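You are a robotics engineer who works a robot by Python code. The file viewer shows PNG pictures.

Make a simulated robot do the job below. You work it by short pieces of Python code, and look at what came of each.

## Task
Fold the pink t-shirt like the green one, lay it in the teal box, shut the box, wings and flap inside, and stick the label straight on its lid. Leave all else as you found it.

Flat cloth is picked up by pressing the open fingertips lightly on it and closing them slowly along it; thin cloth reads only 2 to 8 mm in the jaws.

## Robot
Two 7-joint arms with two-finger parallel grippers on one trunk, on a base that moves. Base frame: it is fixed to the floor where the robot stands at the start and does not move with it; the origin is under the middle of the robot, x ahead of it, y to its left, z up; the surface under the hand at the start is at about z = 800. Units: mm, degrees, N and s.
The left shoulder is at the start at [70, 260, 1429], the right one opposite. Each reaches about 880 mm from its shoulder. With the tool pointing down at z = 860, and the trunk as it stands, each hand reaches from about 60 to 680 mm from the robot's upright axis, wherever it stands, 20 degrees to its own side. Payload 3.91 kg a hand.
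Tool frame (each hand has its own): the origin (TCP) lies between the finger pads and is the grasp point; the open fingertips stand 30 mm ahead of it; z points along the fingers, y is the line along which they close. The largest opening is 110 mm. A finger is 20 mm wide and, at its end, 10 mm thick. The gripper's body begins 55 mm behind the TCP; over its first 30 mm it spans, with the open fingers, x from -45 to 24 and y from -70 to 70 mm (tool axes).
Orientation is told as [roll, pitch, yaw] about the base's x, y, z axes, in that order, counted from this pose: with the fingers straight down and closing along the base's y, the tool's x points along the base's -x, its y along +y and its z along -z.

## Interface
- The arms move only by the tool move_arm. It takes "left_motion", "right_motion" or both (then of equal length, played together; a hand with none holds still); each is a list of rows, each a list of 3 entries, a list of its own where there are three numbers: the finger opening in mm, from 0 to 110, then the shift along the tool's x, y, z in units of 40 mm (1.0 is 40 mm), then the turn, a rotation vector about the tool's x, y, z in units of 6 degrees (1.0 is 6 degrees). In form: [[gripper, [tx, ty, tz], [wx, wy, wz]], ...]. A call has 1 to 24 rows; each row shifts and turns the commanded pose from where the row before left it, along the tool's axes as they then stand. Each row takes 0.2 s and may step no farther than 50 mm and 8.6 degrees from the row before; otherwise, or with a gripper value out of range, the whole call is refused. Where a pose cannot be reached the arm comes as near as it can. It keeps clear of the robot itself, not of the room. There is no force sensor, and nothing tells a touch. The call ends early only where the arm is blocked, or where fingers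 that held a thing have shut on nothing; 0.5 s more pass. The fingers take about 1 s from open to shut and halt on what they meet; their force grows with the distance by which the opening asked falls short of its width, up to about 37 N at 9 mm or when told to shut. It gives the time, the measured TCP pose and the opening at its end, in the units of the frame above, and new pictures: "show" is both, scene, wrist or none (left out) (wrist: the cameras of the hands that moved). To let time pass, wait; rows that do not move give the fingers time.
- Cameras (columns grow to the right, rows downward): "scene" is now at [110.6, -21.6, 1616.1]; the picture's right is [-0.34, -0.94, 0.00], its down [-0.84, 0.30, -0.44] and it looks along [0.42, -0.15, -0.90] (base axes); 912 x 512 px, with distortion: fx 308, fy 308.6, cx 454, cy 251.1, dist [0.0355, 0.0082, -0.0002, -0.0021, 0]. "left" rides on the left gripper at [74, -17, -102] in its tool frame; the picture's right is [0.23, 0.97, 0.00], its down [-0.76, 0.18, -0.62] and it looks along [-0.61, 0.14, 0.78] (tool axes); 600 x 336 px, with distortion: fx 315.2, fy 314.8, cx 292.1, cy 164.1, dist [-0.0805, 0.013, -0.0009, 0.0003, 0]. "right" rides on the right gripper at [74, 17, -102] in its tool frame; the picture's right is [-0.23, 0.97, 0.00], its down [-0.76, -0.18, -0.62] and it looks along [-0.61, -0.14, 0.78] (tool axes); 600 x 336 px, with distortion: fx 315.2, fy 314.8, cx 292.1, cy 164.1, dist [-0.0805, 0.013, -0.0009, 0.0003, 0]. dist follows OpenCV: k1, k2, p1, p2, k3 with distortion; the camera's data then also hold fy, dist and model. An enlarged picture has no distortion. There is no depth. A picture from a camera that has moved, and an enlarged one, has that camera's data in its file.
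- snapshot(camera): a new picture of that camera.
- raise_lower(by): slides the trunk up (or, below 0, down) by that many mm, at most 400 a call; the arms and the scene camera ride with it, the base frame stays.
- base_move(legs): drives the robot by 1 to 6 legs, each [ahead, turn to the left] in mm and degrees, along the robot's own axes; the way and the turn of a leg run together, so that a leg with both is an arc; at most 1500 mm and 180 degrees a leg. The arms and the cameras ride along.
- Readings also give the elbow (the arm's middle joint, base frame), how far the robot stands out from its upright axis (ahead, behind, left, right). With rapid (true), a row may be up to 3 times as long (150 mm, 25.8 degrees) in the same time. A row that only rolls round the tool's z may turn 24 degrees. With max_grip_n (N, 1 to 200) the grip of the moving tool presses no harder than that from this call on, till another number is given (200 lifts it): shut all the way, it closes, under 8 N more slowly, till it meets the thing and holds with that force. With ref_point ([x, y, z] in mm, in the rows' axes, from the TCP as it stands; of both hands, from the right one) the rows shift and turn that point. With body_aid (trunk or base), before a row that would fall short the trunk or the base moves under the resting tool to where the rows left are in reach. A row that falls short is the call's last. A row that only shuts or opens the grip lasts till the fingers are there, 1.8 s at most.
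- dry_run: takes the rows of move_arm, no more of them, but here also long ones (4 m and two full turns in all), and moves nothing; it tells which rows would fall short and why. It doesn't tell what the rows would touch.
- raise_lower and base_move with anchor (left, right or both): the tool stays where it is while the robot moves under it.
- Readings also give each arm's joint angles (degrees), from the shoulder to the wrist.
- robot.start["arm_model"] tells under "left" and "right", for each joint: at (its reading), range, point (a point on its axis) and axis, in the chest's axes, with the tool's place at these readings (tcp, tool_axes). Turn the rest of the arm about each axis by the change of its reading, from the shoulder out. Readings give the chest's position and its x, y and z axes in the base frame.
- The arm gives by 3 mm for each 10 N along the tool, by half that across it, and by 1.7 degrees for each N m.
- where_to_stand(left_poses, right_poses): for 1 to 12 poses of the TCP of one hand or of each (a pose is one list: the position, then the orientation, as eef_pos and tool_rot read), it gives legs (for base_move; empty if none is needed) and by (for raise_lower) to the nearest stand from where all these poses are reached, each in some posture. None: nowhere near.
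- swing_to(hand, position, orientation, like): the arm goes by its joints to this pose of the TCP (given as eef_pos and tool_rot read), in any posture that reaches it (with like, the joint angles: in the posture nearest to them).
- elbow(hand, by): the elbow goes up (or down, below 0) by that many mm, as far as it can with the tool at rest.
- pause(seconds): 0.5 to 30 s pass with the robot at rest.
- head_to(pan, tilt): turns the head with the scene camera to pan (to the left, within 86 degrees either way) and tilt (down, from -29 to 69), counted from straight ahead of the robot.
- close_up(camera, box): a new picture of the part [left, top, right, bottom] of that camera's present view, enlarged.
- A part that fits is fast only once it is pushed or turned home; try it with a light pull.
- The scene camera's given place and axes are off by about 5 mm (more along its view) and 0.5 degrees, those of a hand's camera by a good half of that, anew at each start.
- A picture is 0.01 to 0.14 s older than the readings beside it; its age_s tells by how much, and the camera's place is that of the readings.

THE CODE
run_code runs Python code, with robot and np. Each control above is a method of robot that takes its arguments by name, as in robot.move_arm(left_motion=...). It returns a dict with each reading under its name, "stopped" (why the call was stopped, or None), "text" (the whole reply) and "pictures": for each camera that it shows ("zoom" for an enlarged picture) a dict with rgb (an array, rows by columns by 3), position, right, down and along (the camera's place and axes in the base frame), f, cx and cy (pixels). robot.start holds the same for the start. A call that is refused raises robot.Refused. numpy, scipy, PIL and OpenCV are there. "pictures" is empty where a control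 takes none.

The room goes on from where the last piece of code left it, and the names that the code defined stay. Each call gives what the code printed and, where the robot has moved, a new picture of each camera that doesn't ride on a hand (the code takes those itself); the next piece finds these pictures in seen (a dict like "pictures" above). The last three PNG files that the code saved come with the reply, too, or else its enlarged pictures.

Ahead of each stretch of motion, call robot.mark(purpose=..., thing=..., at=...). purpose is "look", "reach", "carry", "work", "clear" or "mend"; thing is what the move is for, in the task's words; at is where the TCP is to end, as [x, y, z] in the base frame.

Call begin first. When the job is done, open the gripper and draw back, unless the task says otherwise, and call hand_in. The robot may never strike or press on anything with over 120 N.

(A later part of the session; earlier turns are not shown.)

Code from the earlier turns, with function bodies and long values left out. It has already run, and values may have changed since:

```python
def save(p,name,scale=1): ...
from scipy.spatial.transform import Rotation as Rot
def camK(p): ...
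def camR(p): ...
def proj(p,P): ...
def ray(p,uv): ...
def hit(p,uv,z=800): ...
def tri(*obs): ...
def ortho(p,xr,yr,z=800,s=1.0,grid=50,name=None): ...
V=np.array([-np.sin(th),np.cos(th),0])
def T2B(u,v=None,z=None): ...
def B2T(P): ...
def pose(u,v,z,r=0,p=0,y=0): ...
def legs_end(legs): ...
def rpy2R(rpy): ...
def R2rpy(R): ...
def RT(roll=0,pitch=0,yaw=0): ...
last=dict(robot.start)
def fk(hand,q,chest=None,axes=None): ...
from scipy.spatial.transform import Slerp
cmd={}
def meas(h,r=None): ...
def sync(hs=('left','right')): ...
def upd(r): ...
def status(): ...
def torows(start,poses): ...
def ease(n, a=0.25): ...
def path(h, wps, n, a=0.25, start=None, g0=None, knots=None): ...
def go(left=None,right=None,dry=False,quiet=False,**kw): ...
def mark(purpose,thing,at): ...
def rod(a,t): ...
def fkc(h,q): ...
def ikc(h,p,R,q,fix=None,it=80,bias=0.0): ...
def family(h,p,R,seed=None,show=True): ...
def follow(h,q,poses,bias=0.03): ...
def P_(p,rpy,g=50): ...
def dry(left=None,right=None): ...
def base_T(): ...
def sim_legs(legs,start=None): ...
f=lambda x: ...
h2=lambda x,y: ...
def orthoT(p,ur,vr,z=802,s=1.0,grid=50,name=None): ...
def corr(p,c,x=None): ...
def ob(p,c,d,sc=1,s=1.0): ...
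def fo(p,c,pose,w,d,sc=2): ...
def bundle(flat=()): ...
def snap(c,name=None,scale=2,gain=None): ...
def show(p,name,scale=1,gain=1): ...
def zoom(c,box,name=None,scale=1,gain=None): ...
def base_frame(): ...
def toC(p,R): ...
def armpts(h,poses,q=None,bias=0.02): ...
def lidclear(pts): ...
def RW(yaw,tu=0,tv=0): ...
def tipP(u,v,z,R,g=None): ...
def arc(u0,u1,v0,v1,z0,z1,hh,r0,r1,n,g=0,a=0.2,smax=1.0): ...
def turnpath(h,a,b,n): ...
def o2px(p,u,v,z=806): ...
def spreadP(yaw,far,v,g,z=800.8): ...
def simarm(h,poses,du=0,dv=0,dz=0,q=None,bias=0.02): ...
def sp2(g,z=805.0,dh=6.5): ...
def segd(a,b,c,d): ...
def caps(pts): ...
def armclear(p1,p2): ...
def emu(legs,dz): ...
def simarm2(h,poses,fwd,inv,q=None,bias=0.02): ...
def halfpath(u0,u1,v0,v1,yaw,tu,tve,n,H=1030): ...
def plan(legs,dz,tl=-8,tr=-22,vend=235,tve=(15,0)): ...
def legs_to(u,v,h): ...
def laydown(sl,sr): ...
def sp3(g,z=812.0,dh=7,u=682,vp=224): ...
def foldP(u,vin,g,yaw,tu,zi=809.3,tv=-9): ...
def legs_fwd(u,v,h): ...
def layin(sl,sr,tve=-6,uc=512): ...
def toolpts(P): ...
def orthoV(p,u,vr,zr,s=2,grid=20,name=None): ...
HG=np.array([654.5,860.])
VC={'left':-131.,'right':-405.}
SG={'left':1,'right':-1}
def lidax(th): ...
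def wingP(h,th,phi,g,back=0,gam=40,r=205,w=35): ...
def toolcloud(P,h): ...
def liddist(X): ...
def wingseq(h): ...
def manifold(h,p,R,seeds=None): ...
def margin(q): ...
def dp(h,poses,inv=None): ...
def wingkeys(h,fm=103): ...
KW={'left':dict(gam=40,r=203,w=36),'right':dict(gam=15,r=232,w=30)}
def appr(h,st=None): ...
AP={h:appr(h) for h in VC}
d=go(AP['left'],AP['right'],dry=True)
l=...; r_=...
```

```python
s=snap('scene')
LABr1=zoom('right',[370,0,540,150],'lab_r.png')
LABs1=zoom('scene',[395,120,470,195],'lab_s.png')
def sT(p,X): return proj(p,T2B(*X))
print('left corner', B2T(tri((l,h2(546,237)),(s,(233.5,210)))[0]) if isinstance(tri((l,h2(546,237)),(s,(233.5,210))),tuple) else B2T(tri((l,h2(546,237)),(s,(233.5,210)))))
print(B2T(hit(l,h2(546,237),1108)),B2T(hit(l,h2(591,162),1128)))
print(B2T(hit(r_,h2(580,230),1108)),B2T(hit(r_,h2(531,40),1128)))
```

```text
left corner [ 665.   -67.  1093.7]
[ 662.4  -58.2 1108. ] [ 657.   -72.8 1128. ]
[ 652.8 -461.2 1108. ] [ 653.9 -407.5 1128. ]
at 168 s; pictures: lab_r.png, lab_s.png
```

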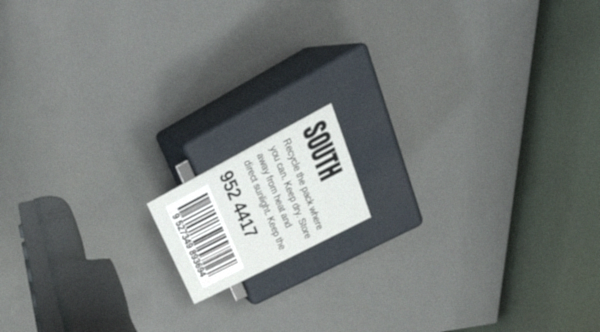

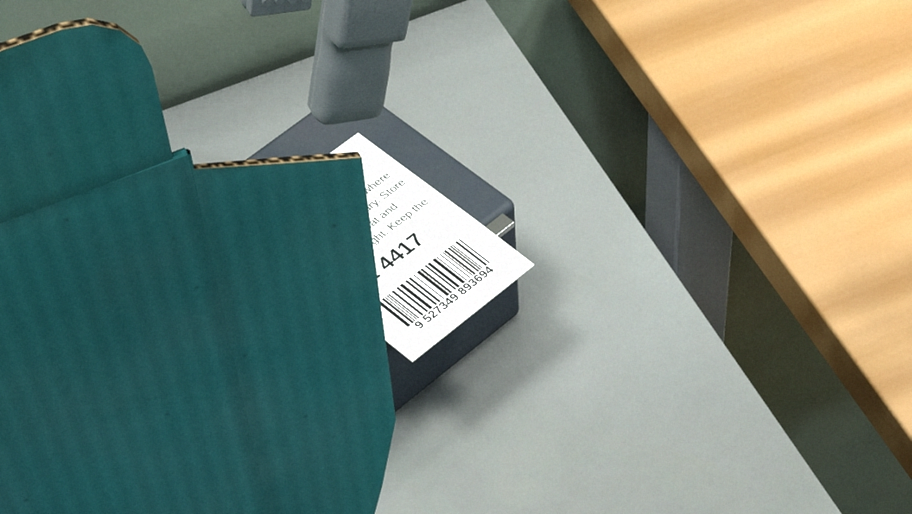

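```python
zs=zoom('scene',[215,150,305,235],'zs.png'); zl=zoom('left',[230,40,370,140],'zl.png'); zr=zoom('right',[220,0,360,130],'zr.png')
print(zs['rgb'].shape,zl['rgb'].shape,zr['rgb'].shape)
```

```text
(514, 912, 3) (332, 600, 3) (332, 600, 3)
at 168 s; pictures: zs.png, zl.png, zr.png
```

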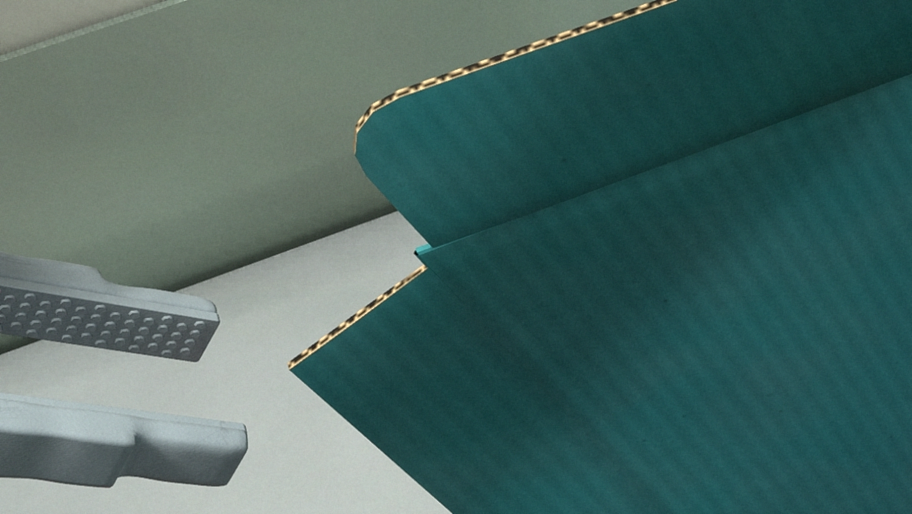

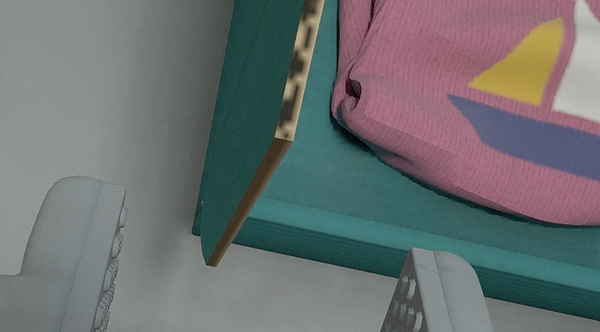

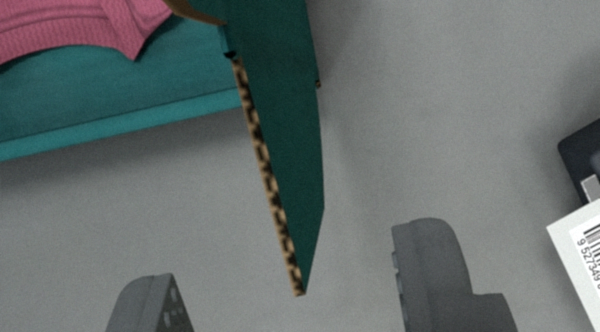

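```python
X,e=tri((zl,(284,139)),(zs,(289.5,365))); print('left wing corner',B2T(X),e)
X,e=tri((zr,(300,295)),(LABs1,(360,155))); print('right wing corner',B2T(X),e)
X,e=tri((zr,(237,59)),(LABs1,(195,166))); print('right wing root',B2T(X),e)
for nm,a,b in [('lab BR',(193,304),(534,265)),('lab BL',(147,204),(413,362)),('lab TR',(371,217),(358,132))]:
    X,e=tri((LABr1,a),(LABs1,b)); print(nm,B2T(X),e)
```

```text
left wing corner [ 654.7  -77.5 1110.2] [0.6, 0.6]
right wing corner [ 652.9 -461.  1107.7] [0.5, 0.5]
right wing root [ 653.4 -408.1 1126.9] [0.3, 0.3]
lab BR [ 782.3 -582.6  872.7] [0.5, 0.5]
lab BL [ 759.4 -510.9  870.4] [0.3, 0.3]
lab TR [ 893.2 -546.9  871.8] [0.2, 0.2]
at 168 s; pictures: none, as the robot has not moved
```

```python
HG=np.array([654.0,860.]); VC={'left':-131.5,'right':-405.5}
GR={h:path(h,[wingP(h,90,0,30,0,**KW[h])],6,a=.3) for h in VC}
for h in VC: GR[h]+= [(GR[h][-1][0],GR[h][-1][1],0)]
d=go(GR['left'],GR['right'],dry=True)
# fold path check for the right hand
kw=KW['right']
phis=118*np.clip(ease(22,.2),0,1)
FR=[wingP('right',90,f,0,0,**kw) for f in phis]
r=robot.dry_run(right_motion=torows(cmd['right'],[GR['right'][-1]]+FR)); print(r['text'])
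print([ (round(f), liddist(toolcloud(P,'right')[0])) for f,P in zip(phis,FR)])
```

```text
DRY {'left': (np.float64(12.1), np.float64(0.0)), 'right': (np.float64(12.0), np.float64(0.0))} every row is in reach
every row is in reach
[(2, 31), (5, 31), (9, 31), (15, 31), (21, 31), (28, 31), (34, 31), (40, 31), (46, 31), (53, 31), (59, 31), (65, 30), (72, 30), (78, 30), (84, 29), (90, 28), (97, 21), (103, 13), (109, 5), (113, 0), (116, 4), (118, 4)]
at 168 s; pictures: scene
```

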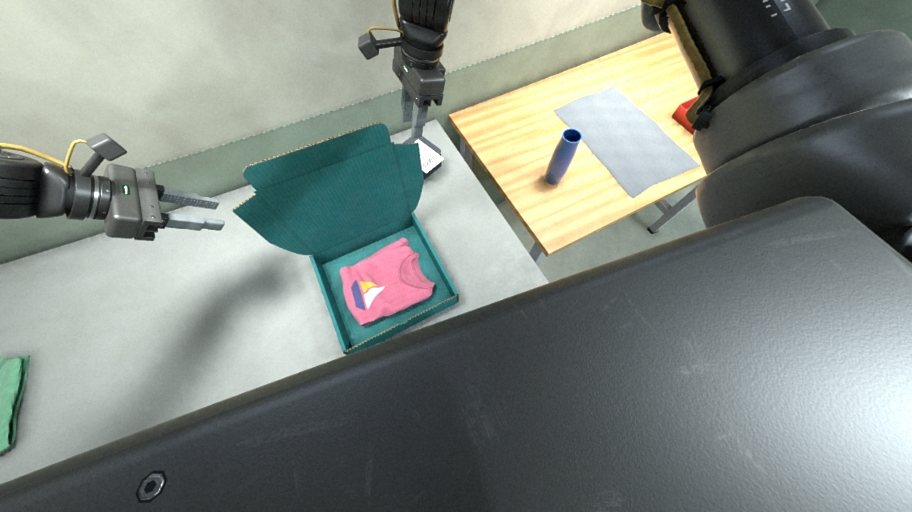

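```python
for g1,r1,w1 in [(22,232,32),(28,228,32),(35,225,32),(42,222,32)]:
    FR=[wingP('right',90,f,0,0,gam=g1,r=r1,w=w1) for f in phis]
    pre=[wingP('right',90,0,30,0,gam=g1,r=r1,w=w1)]
    r=robot.dry_run(right_motion=torows(cmd['right'],pre+FR)); print(g1,r['text'][:400])
    print([ (round(f), liddist(toolcloud(P,'right')[0])) for f,P in zip(phis,FR)][14:])
```

```text
22 every row is in reach
[(84, 39), (90, 39), (97, 34), (103, 25), (109, 17), (113, 11), (116, 7), (118, 5)]
28 every row is in reach
[(84, 43), (90, 42), (97, 42), (103, 34), (109, 26), (113, 20), (116, 15), (118, 13)]
35 every row is in reach
[(84, 50), (90, 50), (97, 50), (103, 44), (109, 36), (113, 29), (116, 25), (118, 22)]
42 every row is in reach
[(84, 59), (90, 59), (97, 58), (103, 54), (109, 45), (113, 38), (116, 33), (118, 31)]
at 168 s; pictures: scene
```

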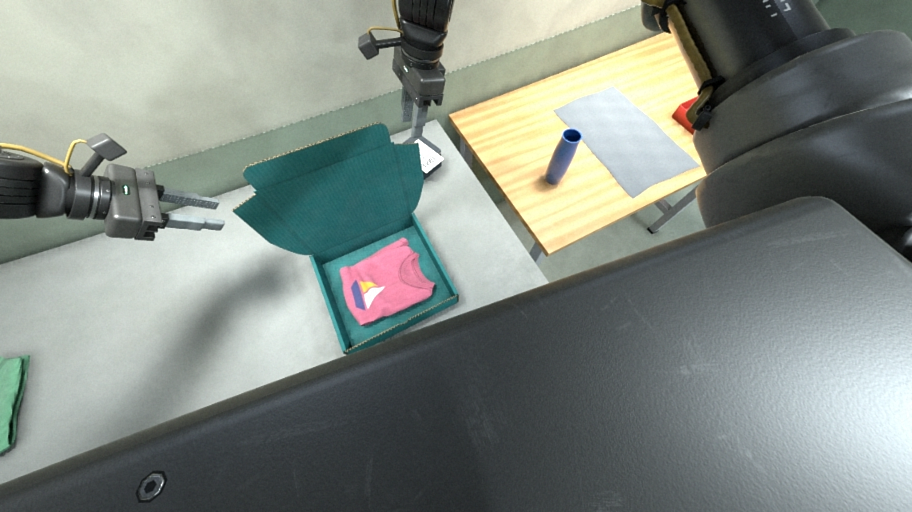

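```python
KW['right']=dict(gam=30,r=227,w=32)
GR={h:path(h,[wingP(h,90,0,24,0,**KW[h])],7,a=.3) for h in VC}
for h in VC: GR[h]+= [(GR[h][-1][0],GR[h][-1][1],0)]
mark('reach','wings of the teal box',GR['right'][-1][0])
go(GR['left'],GR['right'],max_grip_n=15)
l=snap('left','l.png'); r_=snap('right','r.png')
```

```text
left T [ 654.4  -75.9 1086.3] rpy [ 0.2 40.  90.2] w 2.6 err [0.4 0.3 0.3] q [  91.2   48.1 -121.6   92.   -26.    23.3 -121.1] elb [ 481.5  217.5 1416. ]
right T [ 654.  -452.4 1113.1] rpy [  0.   29.8 -90.1] w 2.6 err [0.  0.1 0.1] q [  89.8   22.1 -107.9   72.4  -50.6   26.1 -130.9] elb [ 440.2 -685.5 1416. ]
base [  70.7 -248.4] -8.1 chest z 1426.2 t 171.5 stopped None
at 172 s; pictures: scene, l.png, r.png
```

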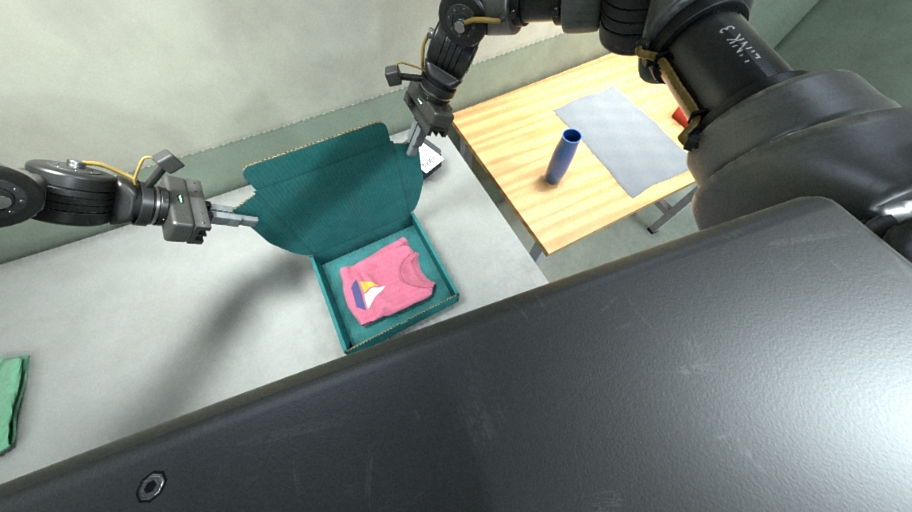

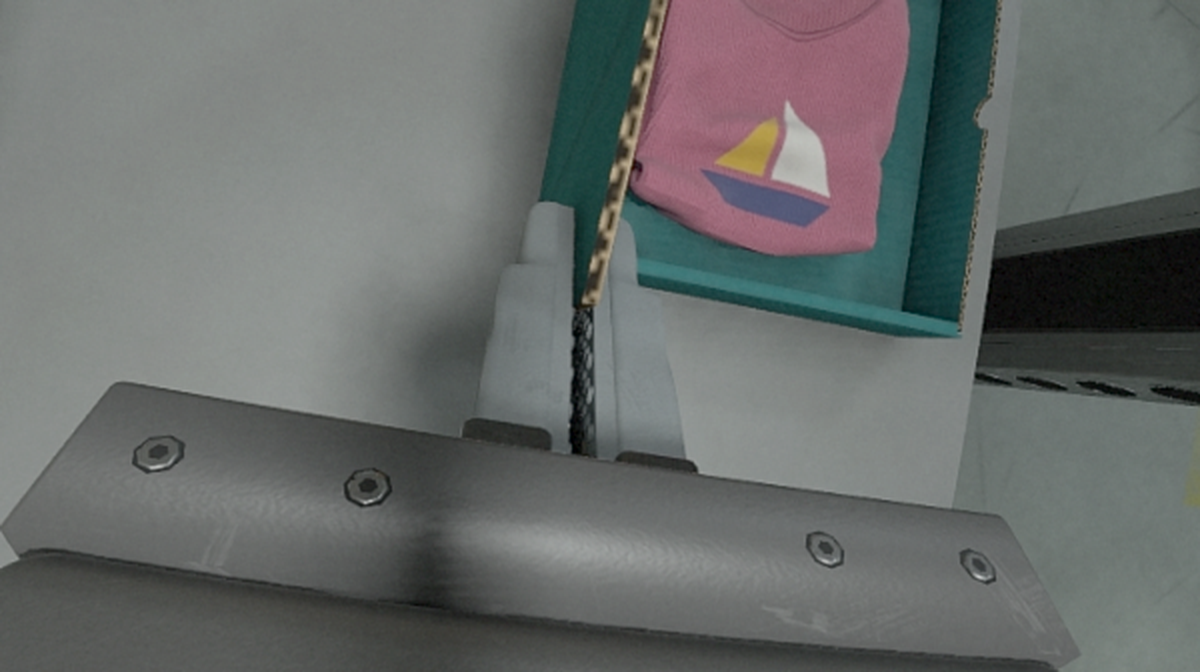

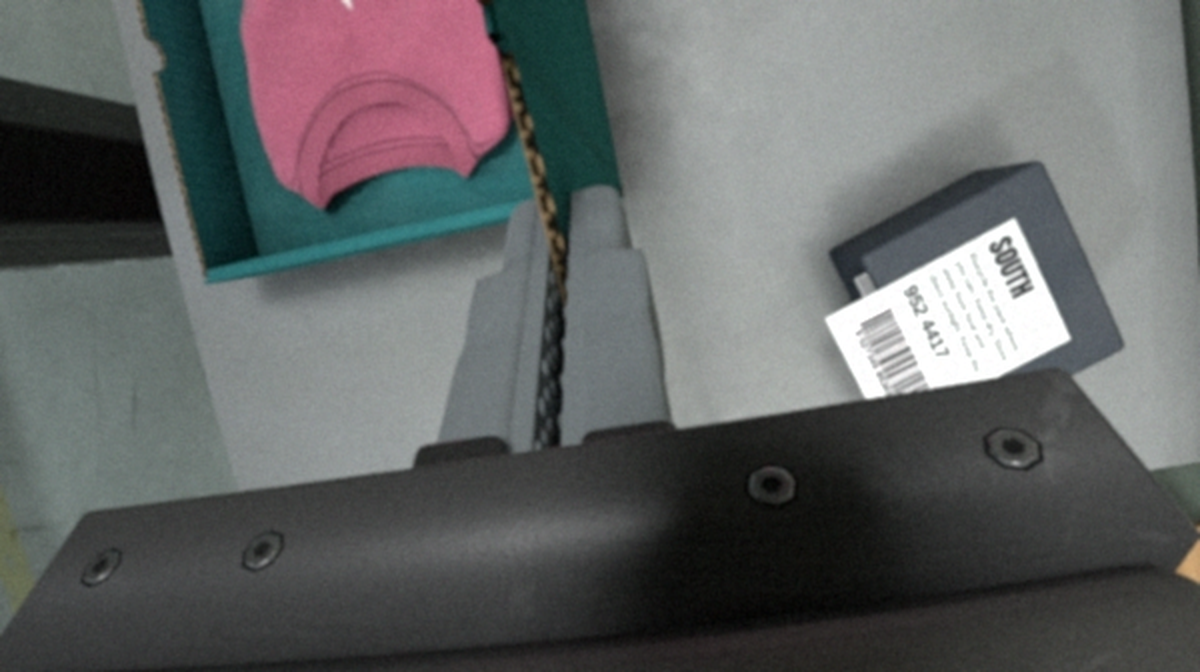

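```python
kw=KW['right']; phis=118*np.clip(ease(19,.2),0,1)
FR=[wingP('right',90,f,0,0,**kw) for f in phis]
d=go(None,FR,dry=True)
if 'every row' in d['text']:
    mark('work','right wing of the teal box',FR[-1][0])
    go(None,FR)
    r0=snap('right'); s0=snap('scene')
    if not last['stopped']:
        go(None,[(FR[-1][0],FR[-1][1],30)])
    r_=snap('right','r.png'); zs=zoom('scene',[220,90,480,330],'zs.png')
```

```text
DRY {'right': (np.float64(5.9), np.float64(7.3))} every row is in reach
left T [ 653.9  -74.9 1086.4] rpy [ 0.1 40.3 90.1] w 2.6 err [-0.1  1.3  0.4] q [  90.7   48.2 -121.6   91.7  -25.5   23.4 -121.3] elb [ 481.3  218.4 1416. ]
right T [ 612.  -383.9 1113.5] rpy [ -0.1  30.2 152.1] w 2.6 err [-0.5 -0.5  0.5] q [  96.3   -3.  -116.6   94.   -76.6  -22.5   28.4] elb [ 477.4 -526.  1456. ]
base [  70.7 -248.4] -8.1 chest z 1428.5 t 175.7 stopped None
left T [ 654.2  -75.4 1086.4] rpy [ 0.1 40.3 90.1] w 2.6 err [0.2 0.8 0.4] q [  90.8   48.3 -121.6   91.9  -25.5   23.3 -121.3] elb [ 480.3  218.2 1416. ]
right T [ 612.5 -384.3 1113.2] rpy [  0.   30.2 152.2] w 30.0 err [ 0.  -0.9  0.2] q [  96.3   -3.  -116.6   94.1  -76.6  -22.5   28.5] elb [ 477.4 -526.  1456. ]
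base [  70.7 -248.4] -8.1 chest z 1428.4 t 176.5 stopped None
at 177 s; pictures: scene, r.png, zs.png
```

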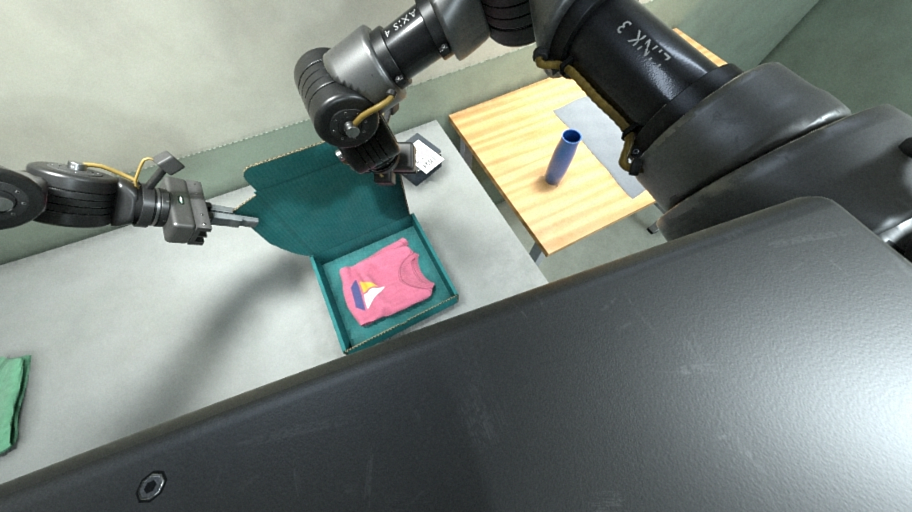

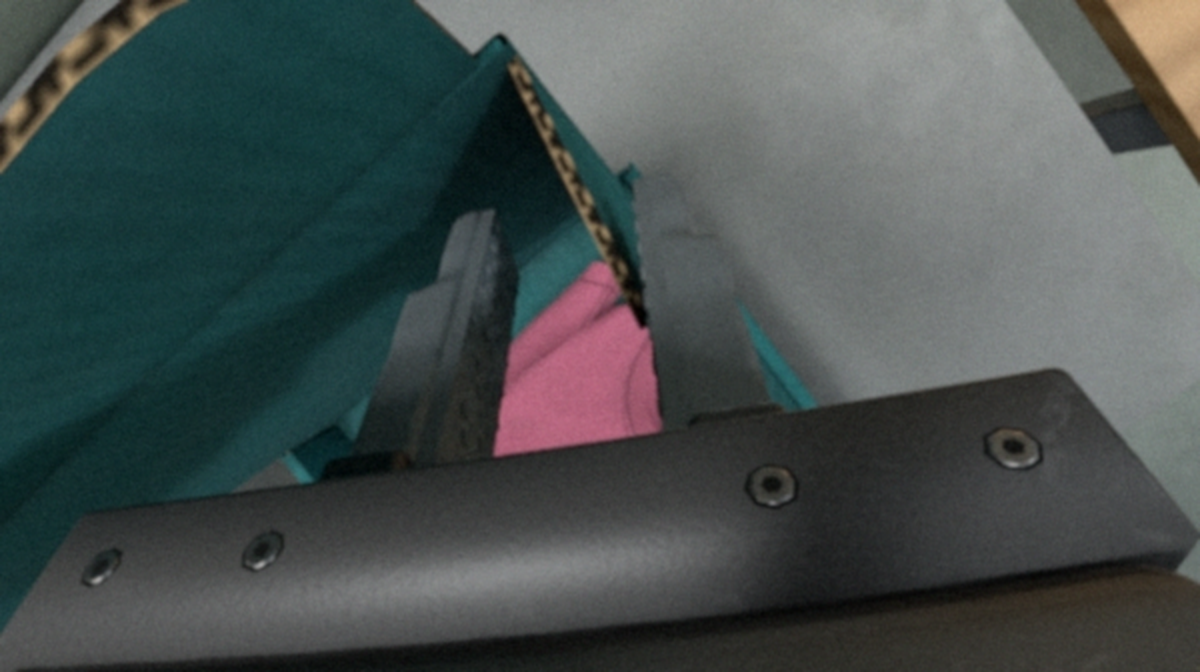

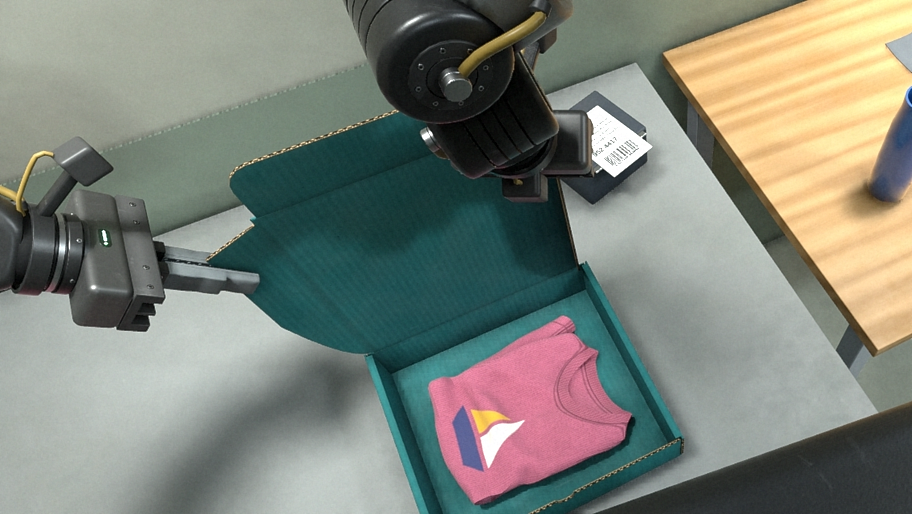

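```python
def wingang(p,uv,h='right',th=90,r=248):
    # intersect the ray with the plane normal to the crease at radius r
    er,en=lidax(th); c=T2B(HG[0],VC[h],HG[1])+r*er; d=ray(p,uv); t=((c-p['position'])@er)/(d@er); X=p['position']+t*d-c
    return round(float(np.degrees(np.arctan2(X@en,X@(SG[h]*V)))),1), round(float(np.linalg.norm(X)),1)
print(wingang(r_,h2(640,322)))
ph=118+(92-118)*np.clip(ease(6,.3),0,1)
FB=[wingP('right',90,f,30,0,**kw) for f in ph]
mark('clear','right wing of the teal box',FB[-1][0])
go(None,FB)
r_=snap('right','r.png')
```

```text
(102.1, 53.6)
left T [ 654.   -75.7 1086.2] rpy [ 0.3 40.3 90.2] w 2.6 err [-0.   0.5  0.2] q [  90.9   48.2 -121.5   91.9  -25.7   23.4 -121.2] elb [ 481.3  218.4 1415. ]
right T [ 607.7 -403.8 1112.8] rpy [  0.2  30.  178.1] w 30.0 err [ 0.7  0.  -0.2] q [  98.7    8.2 -119.8  105.4  -59.8  -29.    -1.3] elb [ 466.9 -600.6 1469. ]
base [  70.7 -248.4] -8.1 chest z 1427.4 t 178.3 stopped None
at 178 s; pictures: scene, r.png
```

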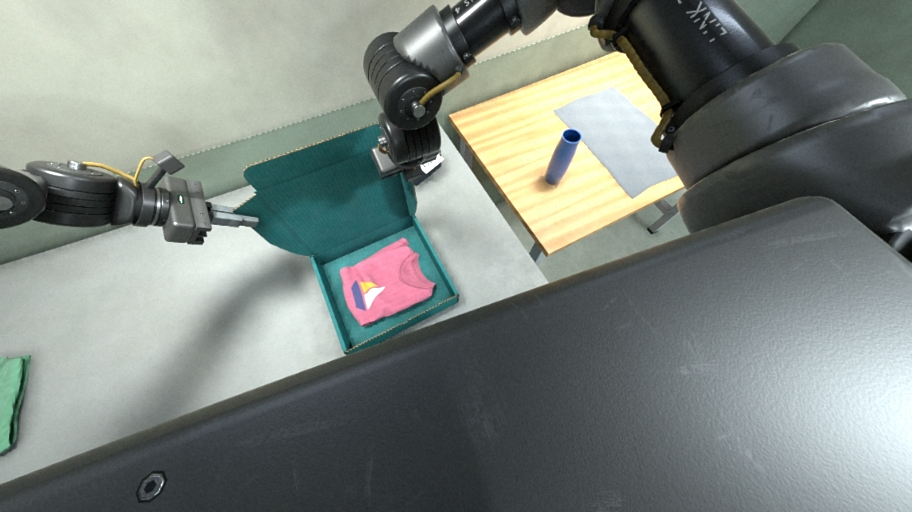

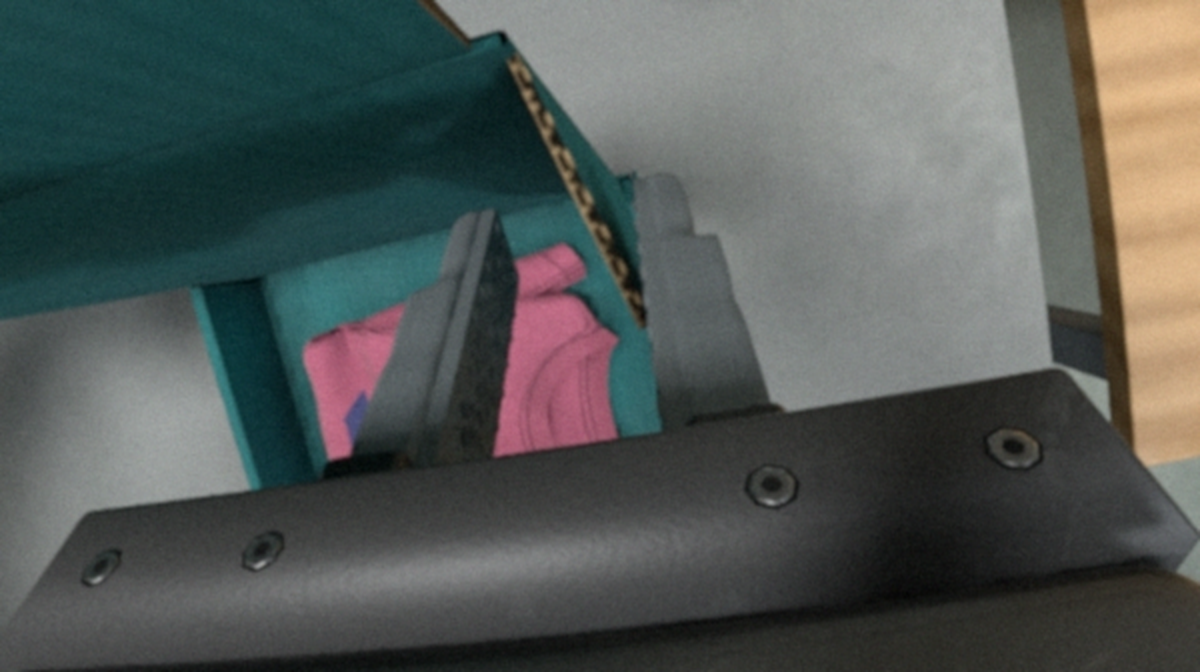

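```python
print(wingang(r_,h2(643,324)))
P=cmd['right']; go(None,[(P[0],P[1],86)])
r_=snap('right','r.png'); zs=zoom('scene',[330,100,470,240],'zs.png')
```

```text
(76.1, 54.3)
left T [ 654.1  -76.  1086.4] rpy [ 0.2 40.2 90.2] w 2.6 err [0.1 0.2 0.4] q [  90.9   48.2 -121.5   91.9  -25.7   23.4 -121.2] elb [ 481.3  218.4 1416. ]
right T [ 607.8 -404.  1113.5] rpy [  0.2  30.  178.1] w 86.2 err [ 0.7 -0.2  0.5] q [  98.7    8.3 -119.7  105.4  -59.9  -28.9   -1.3] elb [ 466.9 -600.6 1470. ]
base [  70.7 -248.4] -8.1 chest z 1427.5 t 179.2 stopped None
at 179 s; pictures: scene, r.png, zs.png
```

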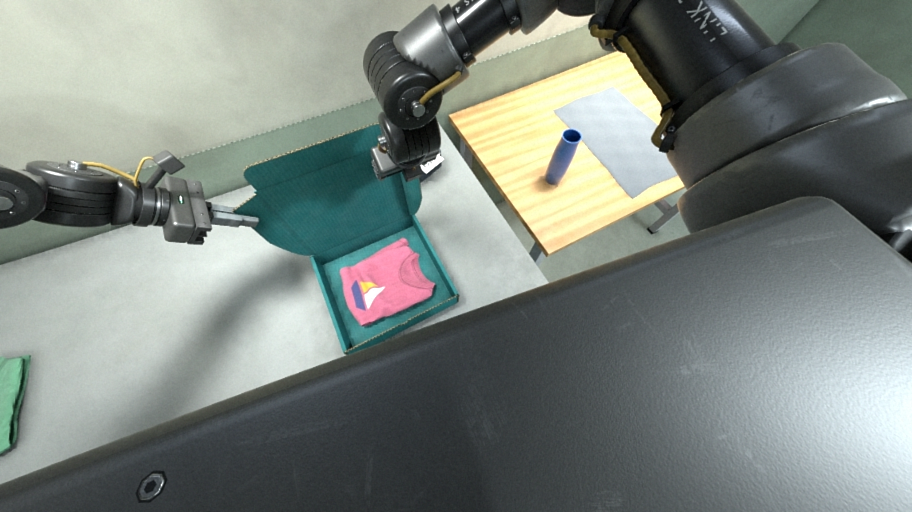

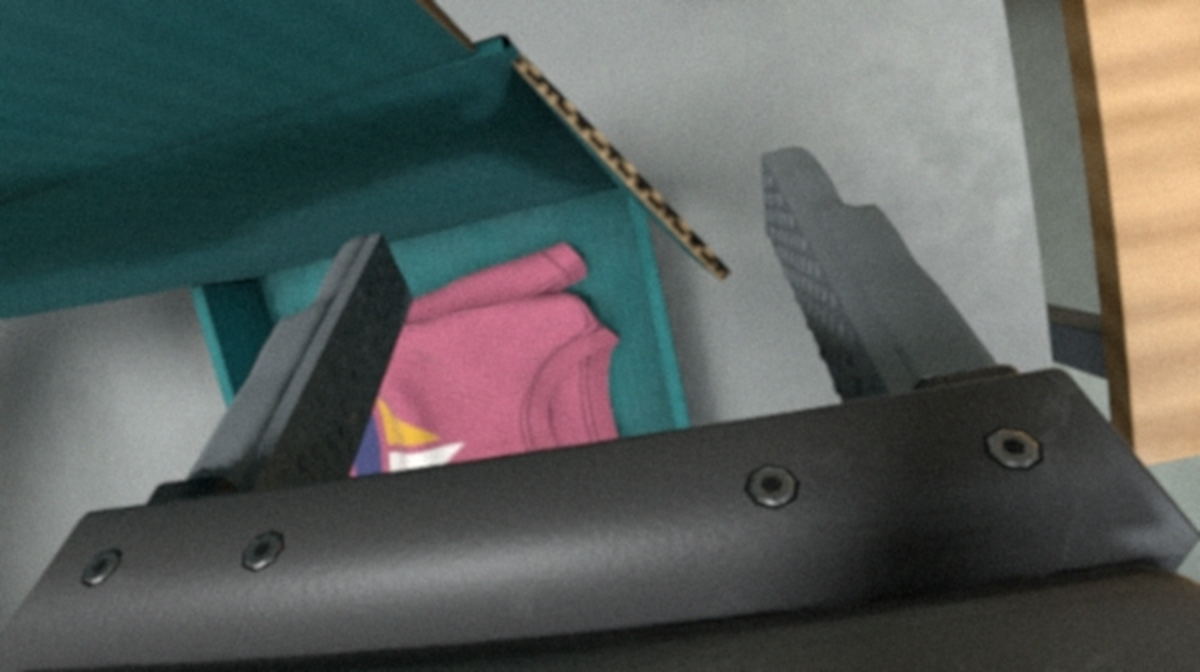

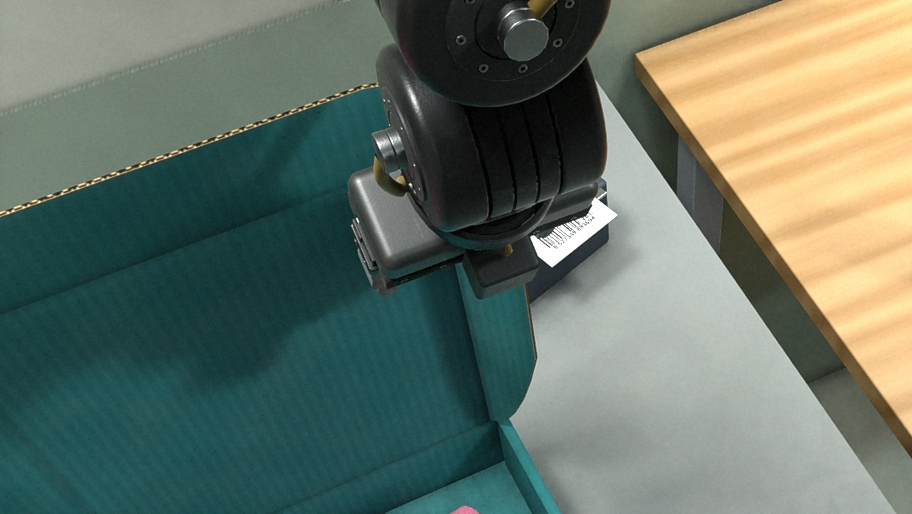

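```python
print(wingang(r_,h2(727,274)), wingang(r_,h2(520,62),r=267))
print(robot.start['text'][:3000])
```

```text
(55.7, 56.2) (29.1, 4.3)
time_s: 0.0
left_eef_pos: [596.4, 212.6, 961.8]
left_tool_rot: [0.1, 0.0, 0.1]
left_gripper_width: 109.9
left_joint angles: [30.4, -2.6, -4.8, 71.3, 0.8, -101.8, 4.7]
left_elbow: [288.0, 241.0, 1119.0]
right_eef_pos: [486.5, -286.2, 969.7]
right_tool_rot: [0.0, 0.0, 0.0]
right_gripper_width: 109.9
right_joint angles: [69.5, 38.2, -96.7, 92.8, -71.0, -16.9, 142.7]
right_elbow: [365.0, -470.0, 1315.0]
trunk travel left (down, up): [-939.0, 1.0]
robot x, y, heading: [-0.5, 0.4, 0.1]
stands out: [640.0, 280.0, 320.0, 540.0]
chest position: [0.3, -0.1, 1429.3]
chest axes: [[1.0, 0.0, -0.0002], [0.0, 1.0, 0.0001], [0.0002, -0.0001, 1.0]]
head pan, tilt: [-19.6, 63.6]
at 179 s; pictures: none, as the robot has not moved
```

```python
VF=-262; RF=wingP('right',90,0,0,0,gam=15)[1]
def flapP(n_in,h,g):   # n_in: inner face of the near finger, in front of the lid's mid plane; h: lowest tip corner above the flap crease
    return (T2B(HG[0]-(n_in-g/2),VF,1134+h+2.5)-30*RF[:,2],RF,g)
def flapA(al,rho=46,g=41):
    a=np.radians(al)
    if al<=90: return flapP(rho*np.sin(a)-10-1.5*np.cos(a),rho*np.cos(a)+1.5*np.sin(a),g)
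    return flapP(36,1.5-36*np.tan(a-np.pi/2),g)
p0,R0=cmd['right']
w1=(p0-50*R0[:,2],R0,70)
w2=tipP(640,-345,1222,Slerp([0,1],Rot.from_matrix([R0,RF]))(.55).as_matrix(),50)
w3=flapP(-19,82,41); w4=flapP(-18,46,41)
A1=path('right',[w1,w2,w3,w4],23,a=.15,knots=[.16,.52,.84,1])
als=np.r_[np.linspace(0,90,9)[1:],105,119,129,135]
A2=[flapA(a) for a in als]; A2=[flapA(-2)]+A2
for P in A1: 
    b,f=toolcloud(P,'right'); print(B2T(P[0]+30*P[1][:,2]).round(),round(P[2]),liddist(b),liddist(f))
d=go(None,A1+A2,dry=True)
```

```text
[ 619. -404. 1091.] 85 50 25
[ 612. -404. 1099.] 82 60 32
[ 604. -404. 1110.] 77 70 40
[ 598. -404. 1123.] 73 78 46
[ 597. -402. 1137.] 69 84 49
[ 600. -398. 1153.] 66 88 49
[ 604. -391. 1170.] 63 92 38
[ 611. -383. 1187.] 61 99 25
[ 618. -374. 1203.] 58 107 21
[ 626. -364. 1216.] 55 111 27
[ 634. -354. 1225.] 52 112 32
[ 641. -344. 1227.] 50 111 34
[ 649. -332. 1227.] 49 105 35
[ 660. -316. 1226.] 47 102 37
[ 671. -299. 1225.] 46 101 31
[ 682. -283. 1224.] 44 101 29
[ 689. -270. 1222.] 43 99 27
[ 693. -263. 1220.] 42 99 27
[ 693. -262. 1216.] 41 97 24
[ 693. -262. 1207.] 41 88 16
[ 693. -262. 1195.] 41 77 9
[ 693. -262. 1187.] 41 68 8
[ 693. -262. 1182.] 41 64 8
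DRY {'right': (np.float64(21.1), np.float64(6.9))} every row is in reach
at 179 s; pictures: scene
```

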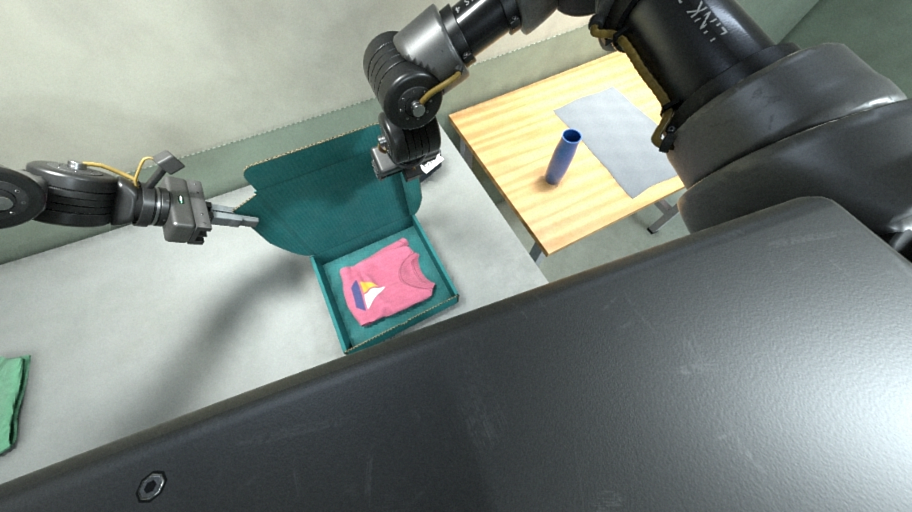

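```python
mark('reach','flap of the teal box',A1[-1][0]); go(None,A1,quiet=True)
s1=snap('scene')
if not last['stopped']:
    mark('work','flap of the teal box',A2[-1][0]); go(None,A2)
r_=snap('right','r.png'); zs=zoom('scene',[220,90,480,360],'zs.png')
```

```text
left T [ 653.8  -76.  1085.2] rpy [-0.7 40.1 89. ] w 5.9 err [-0.2  0.2 -0.8] q [  90.9   48.2 -121.7   92.1  -25.5   22.9 -122. ] elb [ 481.3  218.4 1416. ]
right T [ 638.7 -270.1 1133.2] rpy [ -0.5  14.8 -90. ] w 41.1 err [ 0.2 -0.3  2.2] q [ 101.6   -7.9 -125.    69.7  -42.9   27.2 -101.2] elb [ 473.2 -495.2 1485. ]
base [  70.7 -248.4] -8.1 chest z 1427.7 t 187.4 stopped None
at 187 s; pictures: scene, r.png, zs.png
```

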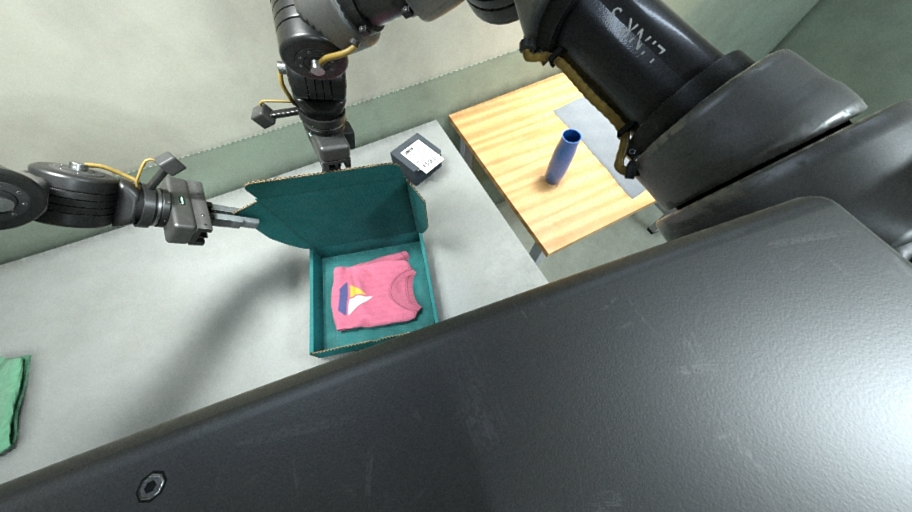

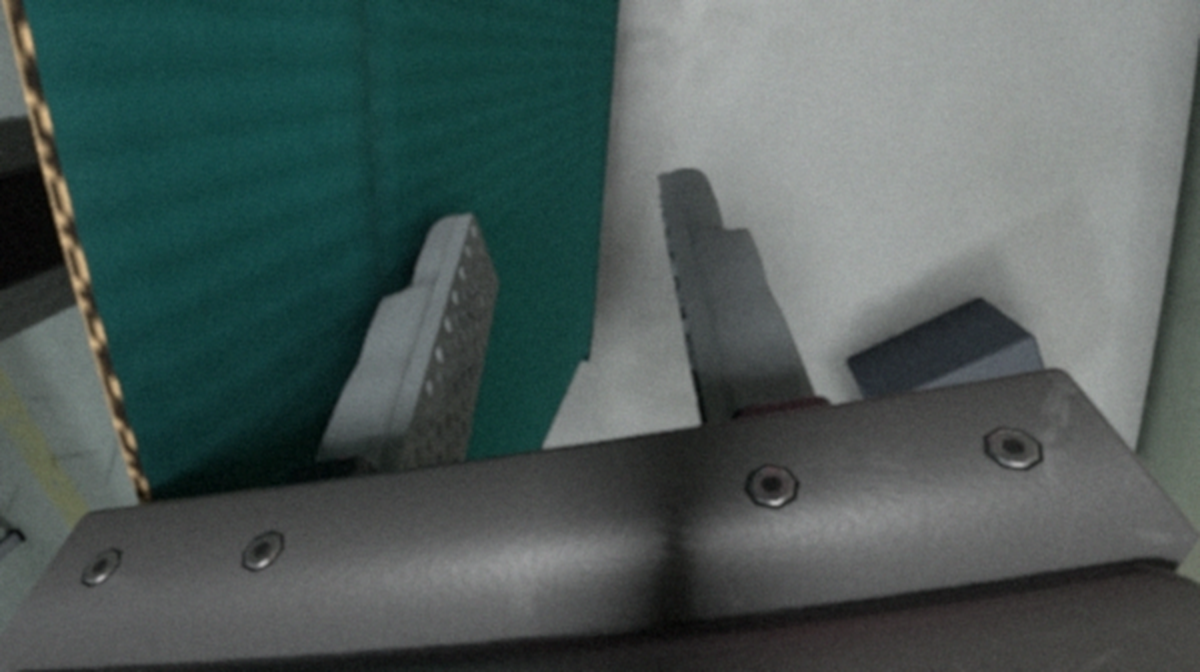

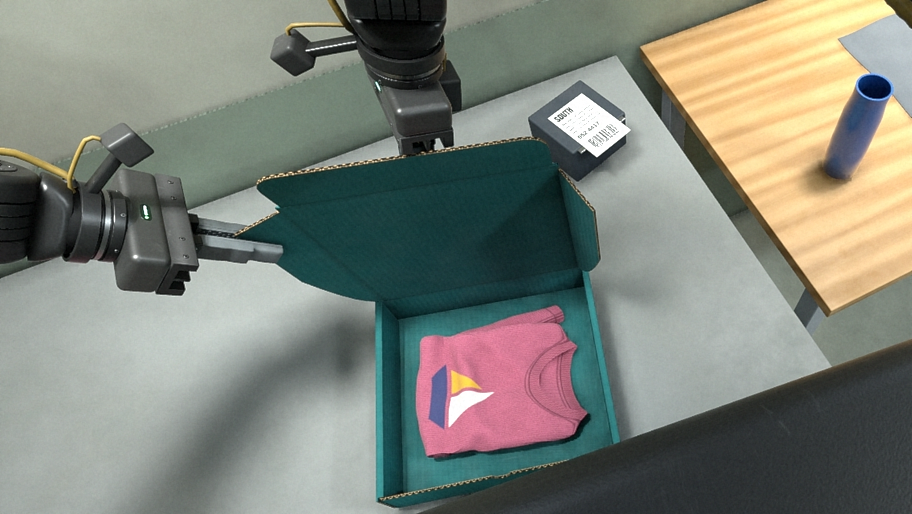

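```python
s=snap('scene'); zb=zoom('scene',[270,215,470,375],'zb.png'); l=snap('left','l.png')
im=orthoT(zb,(300,720),(-480,-20),z=859,s=2,name='o.png')
```

```text
at 187 s; pictures: zb.png, l.png, o.png
```

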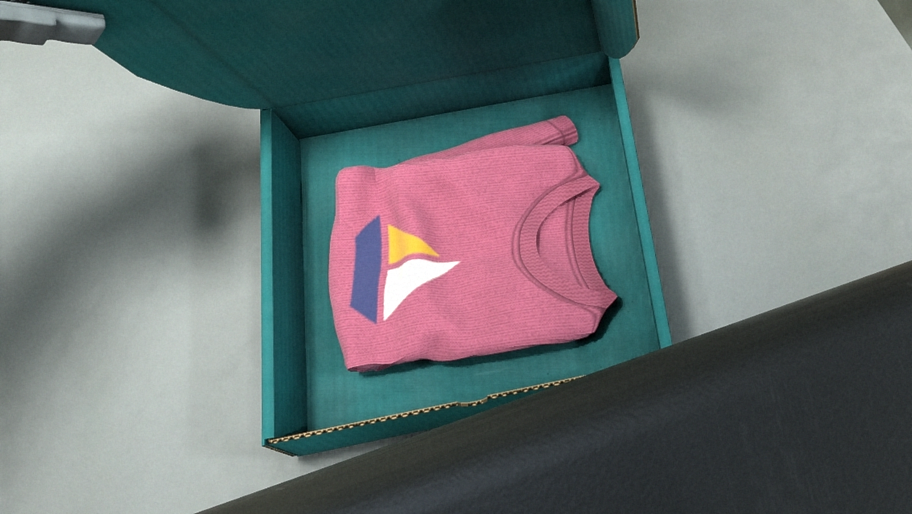

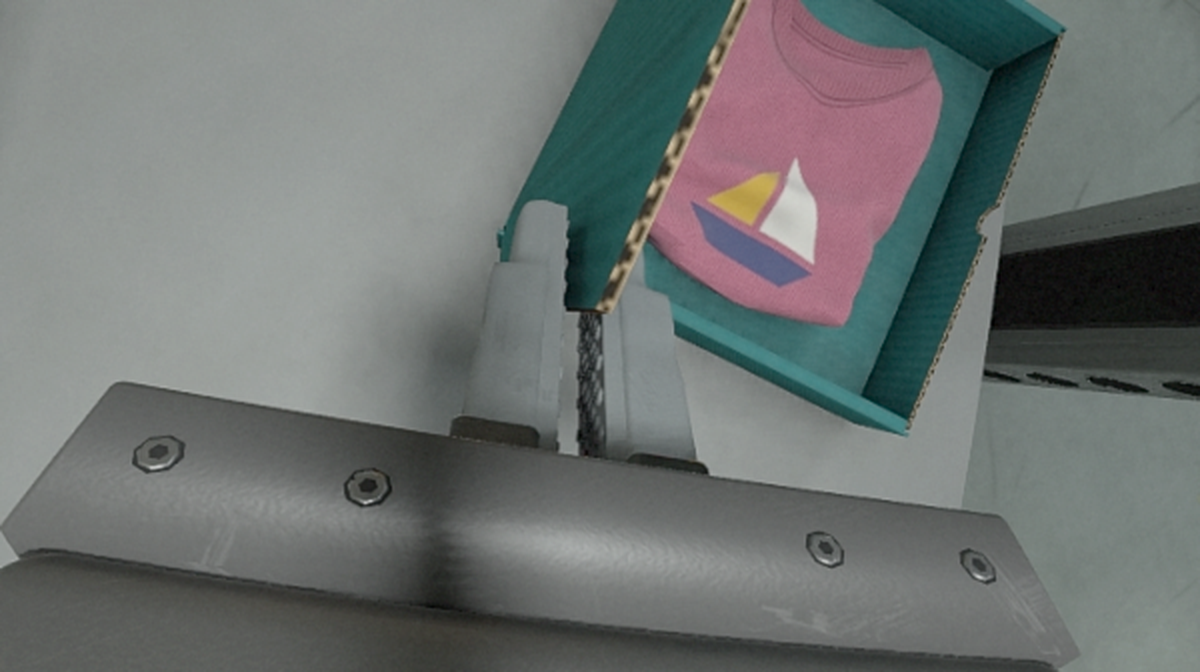

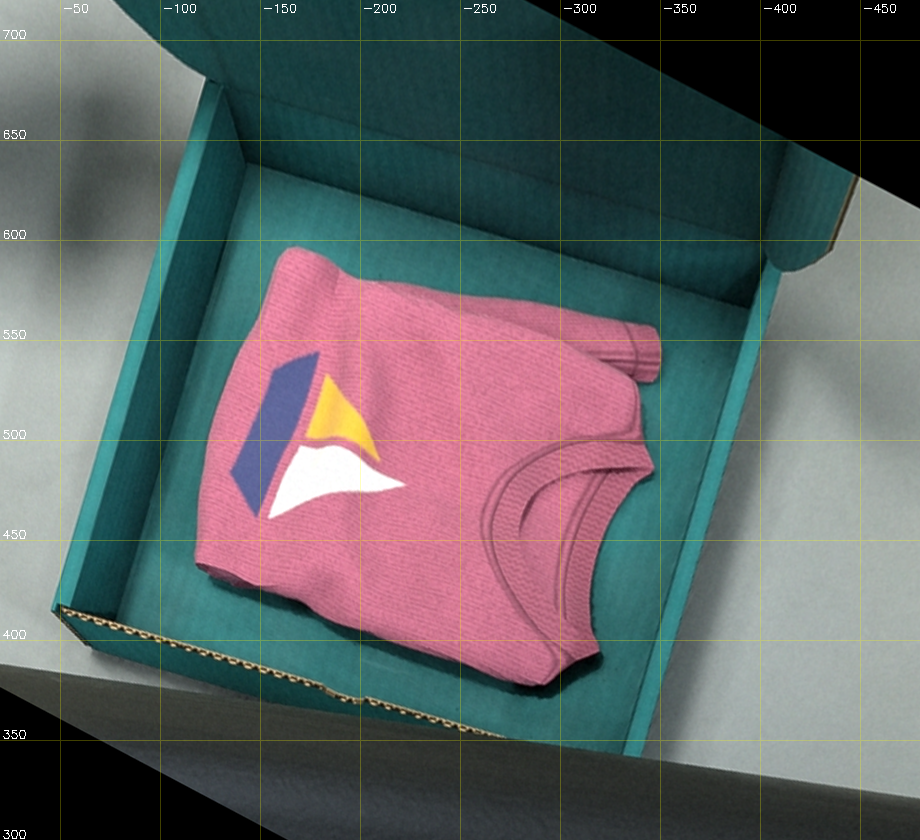

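```python
Rz=lambda a: Rot.from_euler('z',a,degrees=True).as_matrix()
Rg=lambda gam,yaw: Rz(yaw)@wingP('right',90,0,0,0,gam=gam)[1]
def tipc(u,v,z,R,g): return (T2B(u,v,z)-30*R[:,2],R,g)
Bk=path('right',[tipc(690,-290,1118,Rg(20,-3),42),tipc(690,-400,1118,Rg(38,-8),42),tipc(655,-490,1112,Rg(52,-12),44)],16,a=.2)
d=go(None,Bk,dry=True)
if 'every row' in d['text']:
    mark('mend','lid of the teal box',Bk[-1][0]); go(None,Bk)
    s=snap('scene'); zb=zoom('scene',[220,130,480,380],'zb.png'); l=snap('left','l.png'); r_=snap('right','r.png')
```

```text
DRY {'right': (np.float64(22.9), np.float64(3.3))} every row is in reach
left T [ 654.3  -76.3 1086.3] rpy [-0.  40.1 89.8] w 2.6 err [ 0.3 -0.1  0.3] q [  90.9   48.1 -121.6   91.8  -25.8   23.3 -121.5] elb [ 481.5  217.5 1416. ]
right T [ 650.7 -514.2 1130.7] rpy [  -0.3   51.8 -102.1] w 44.0 err [ 0.6 -1.1  0.2] q [  88.7   37.8 -116.7   79.1  -18.4   36.  -117.3] elb [ 381.1 -771.9 1407. ]
base [  70.7 -248.4] -8.1 chest z 1427.8 t 191.2 stopped None
at 191 s; pictures: scene, zb.png, l.png, r.png
```

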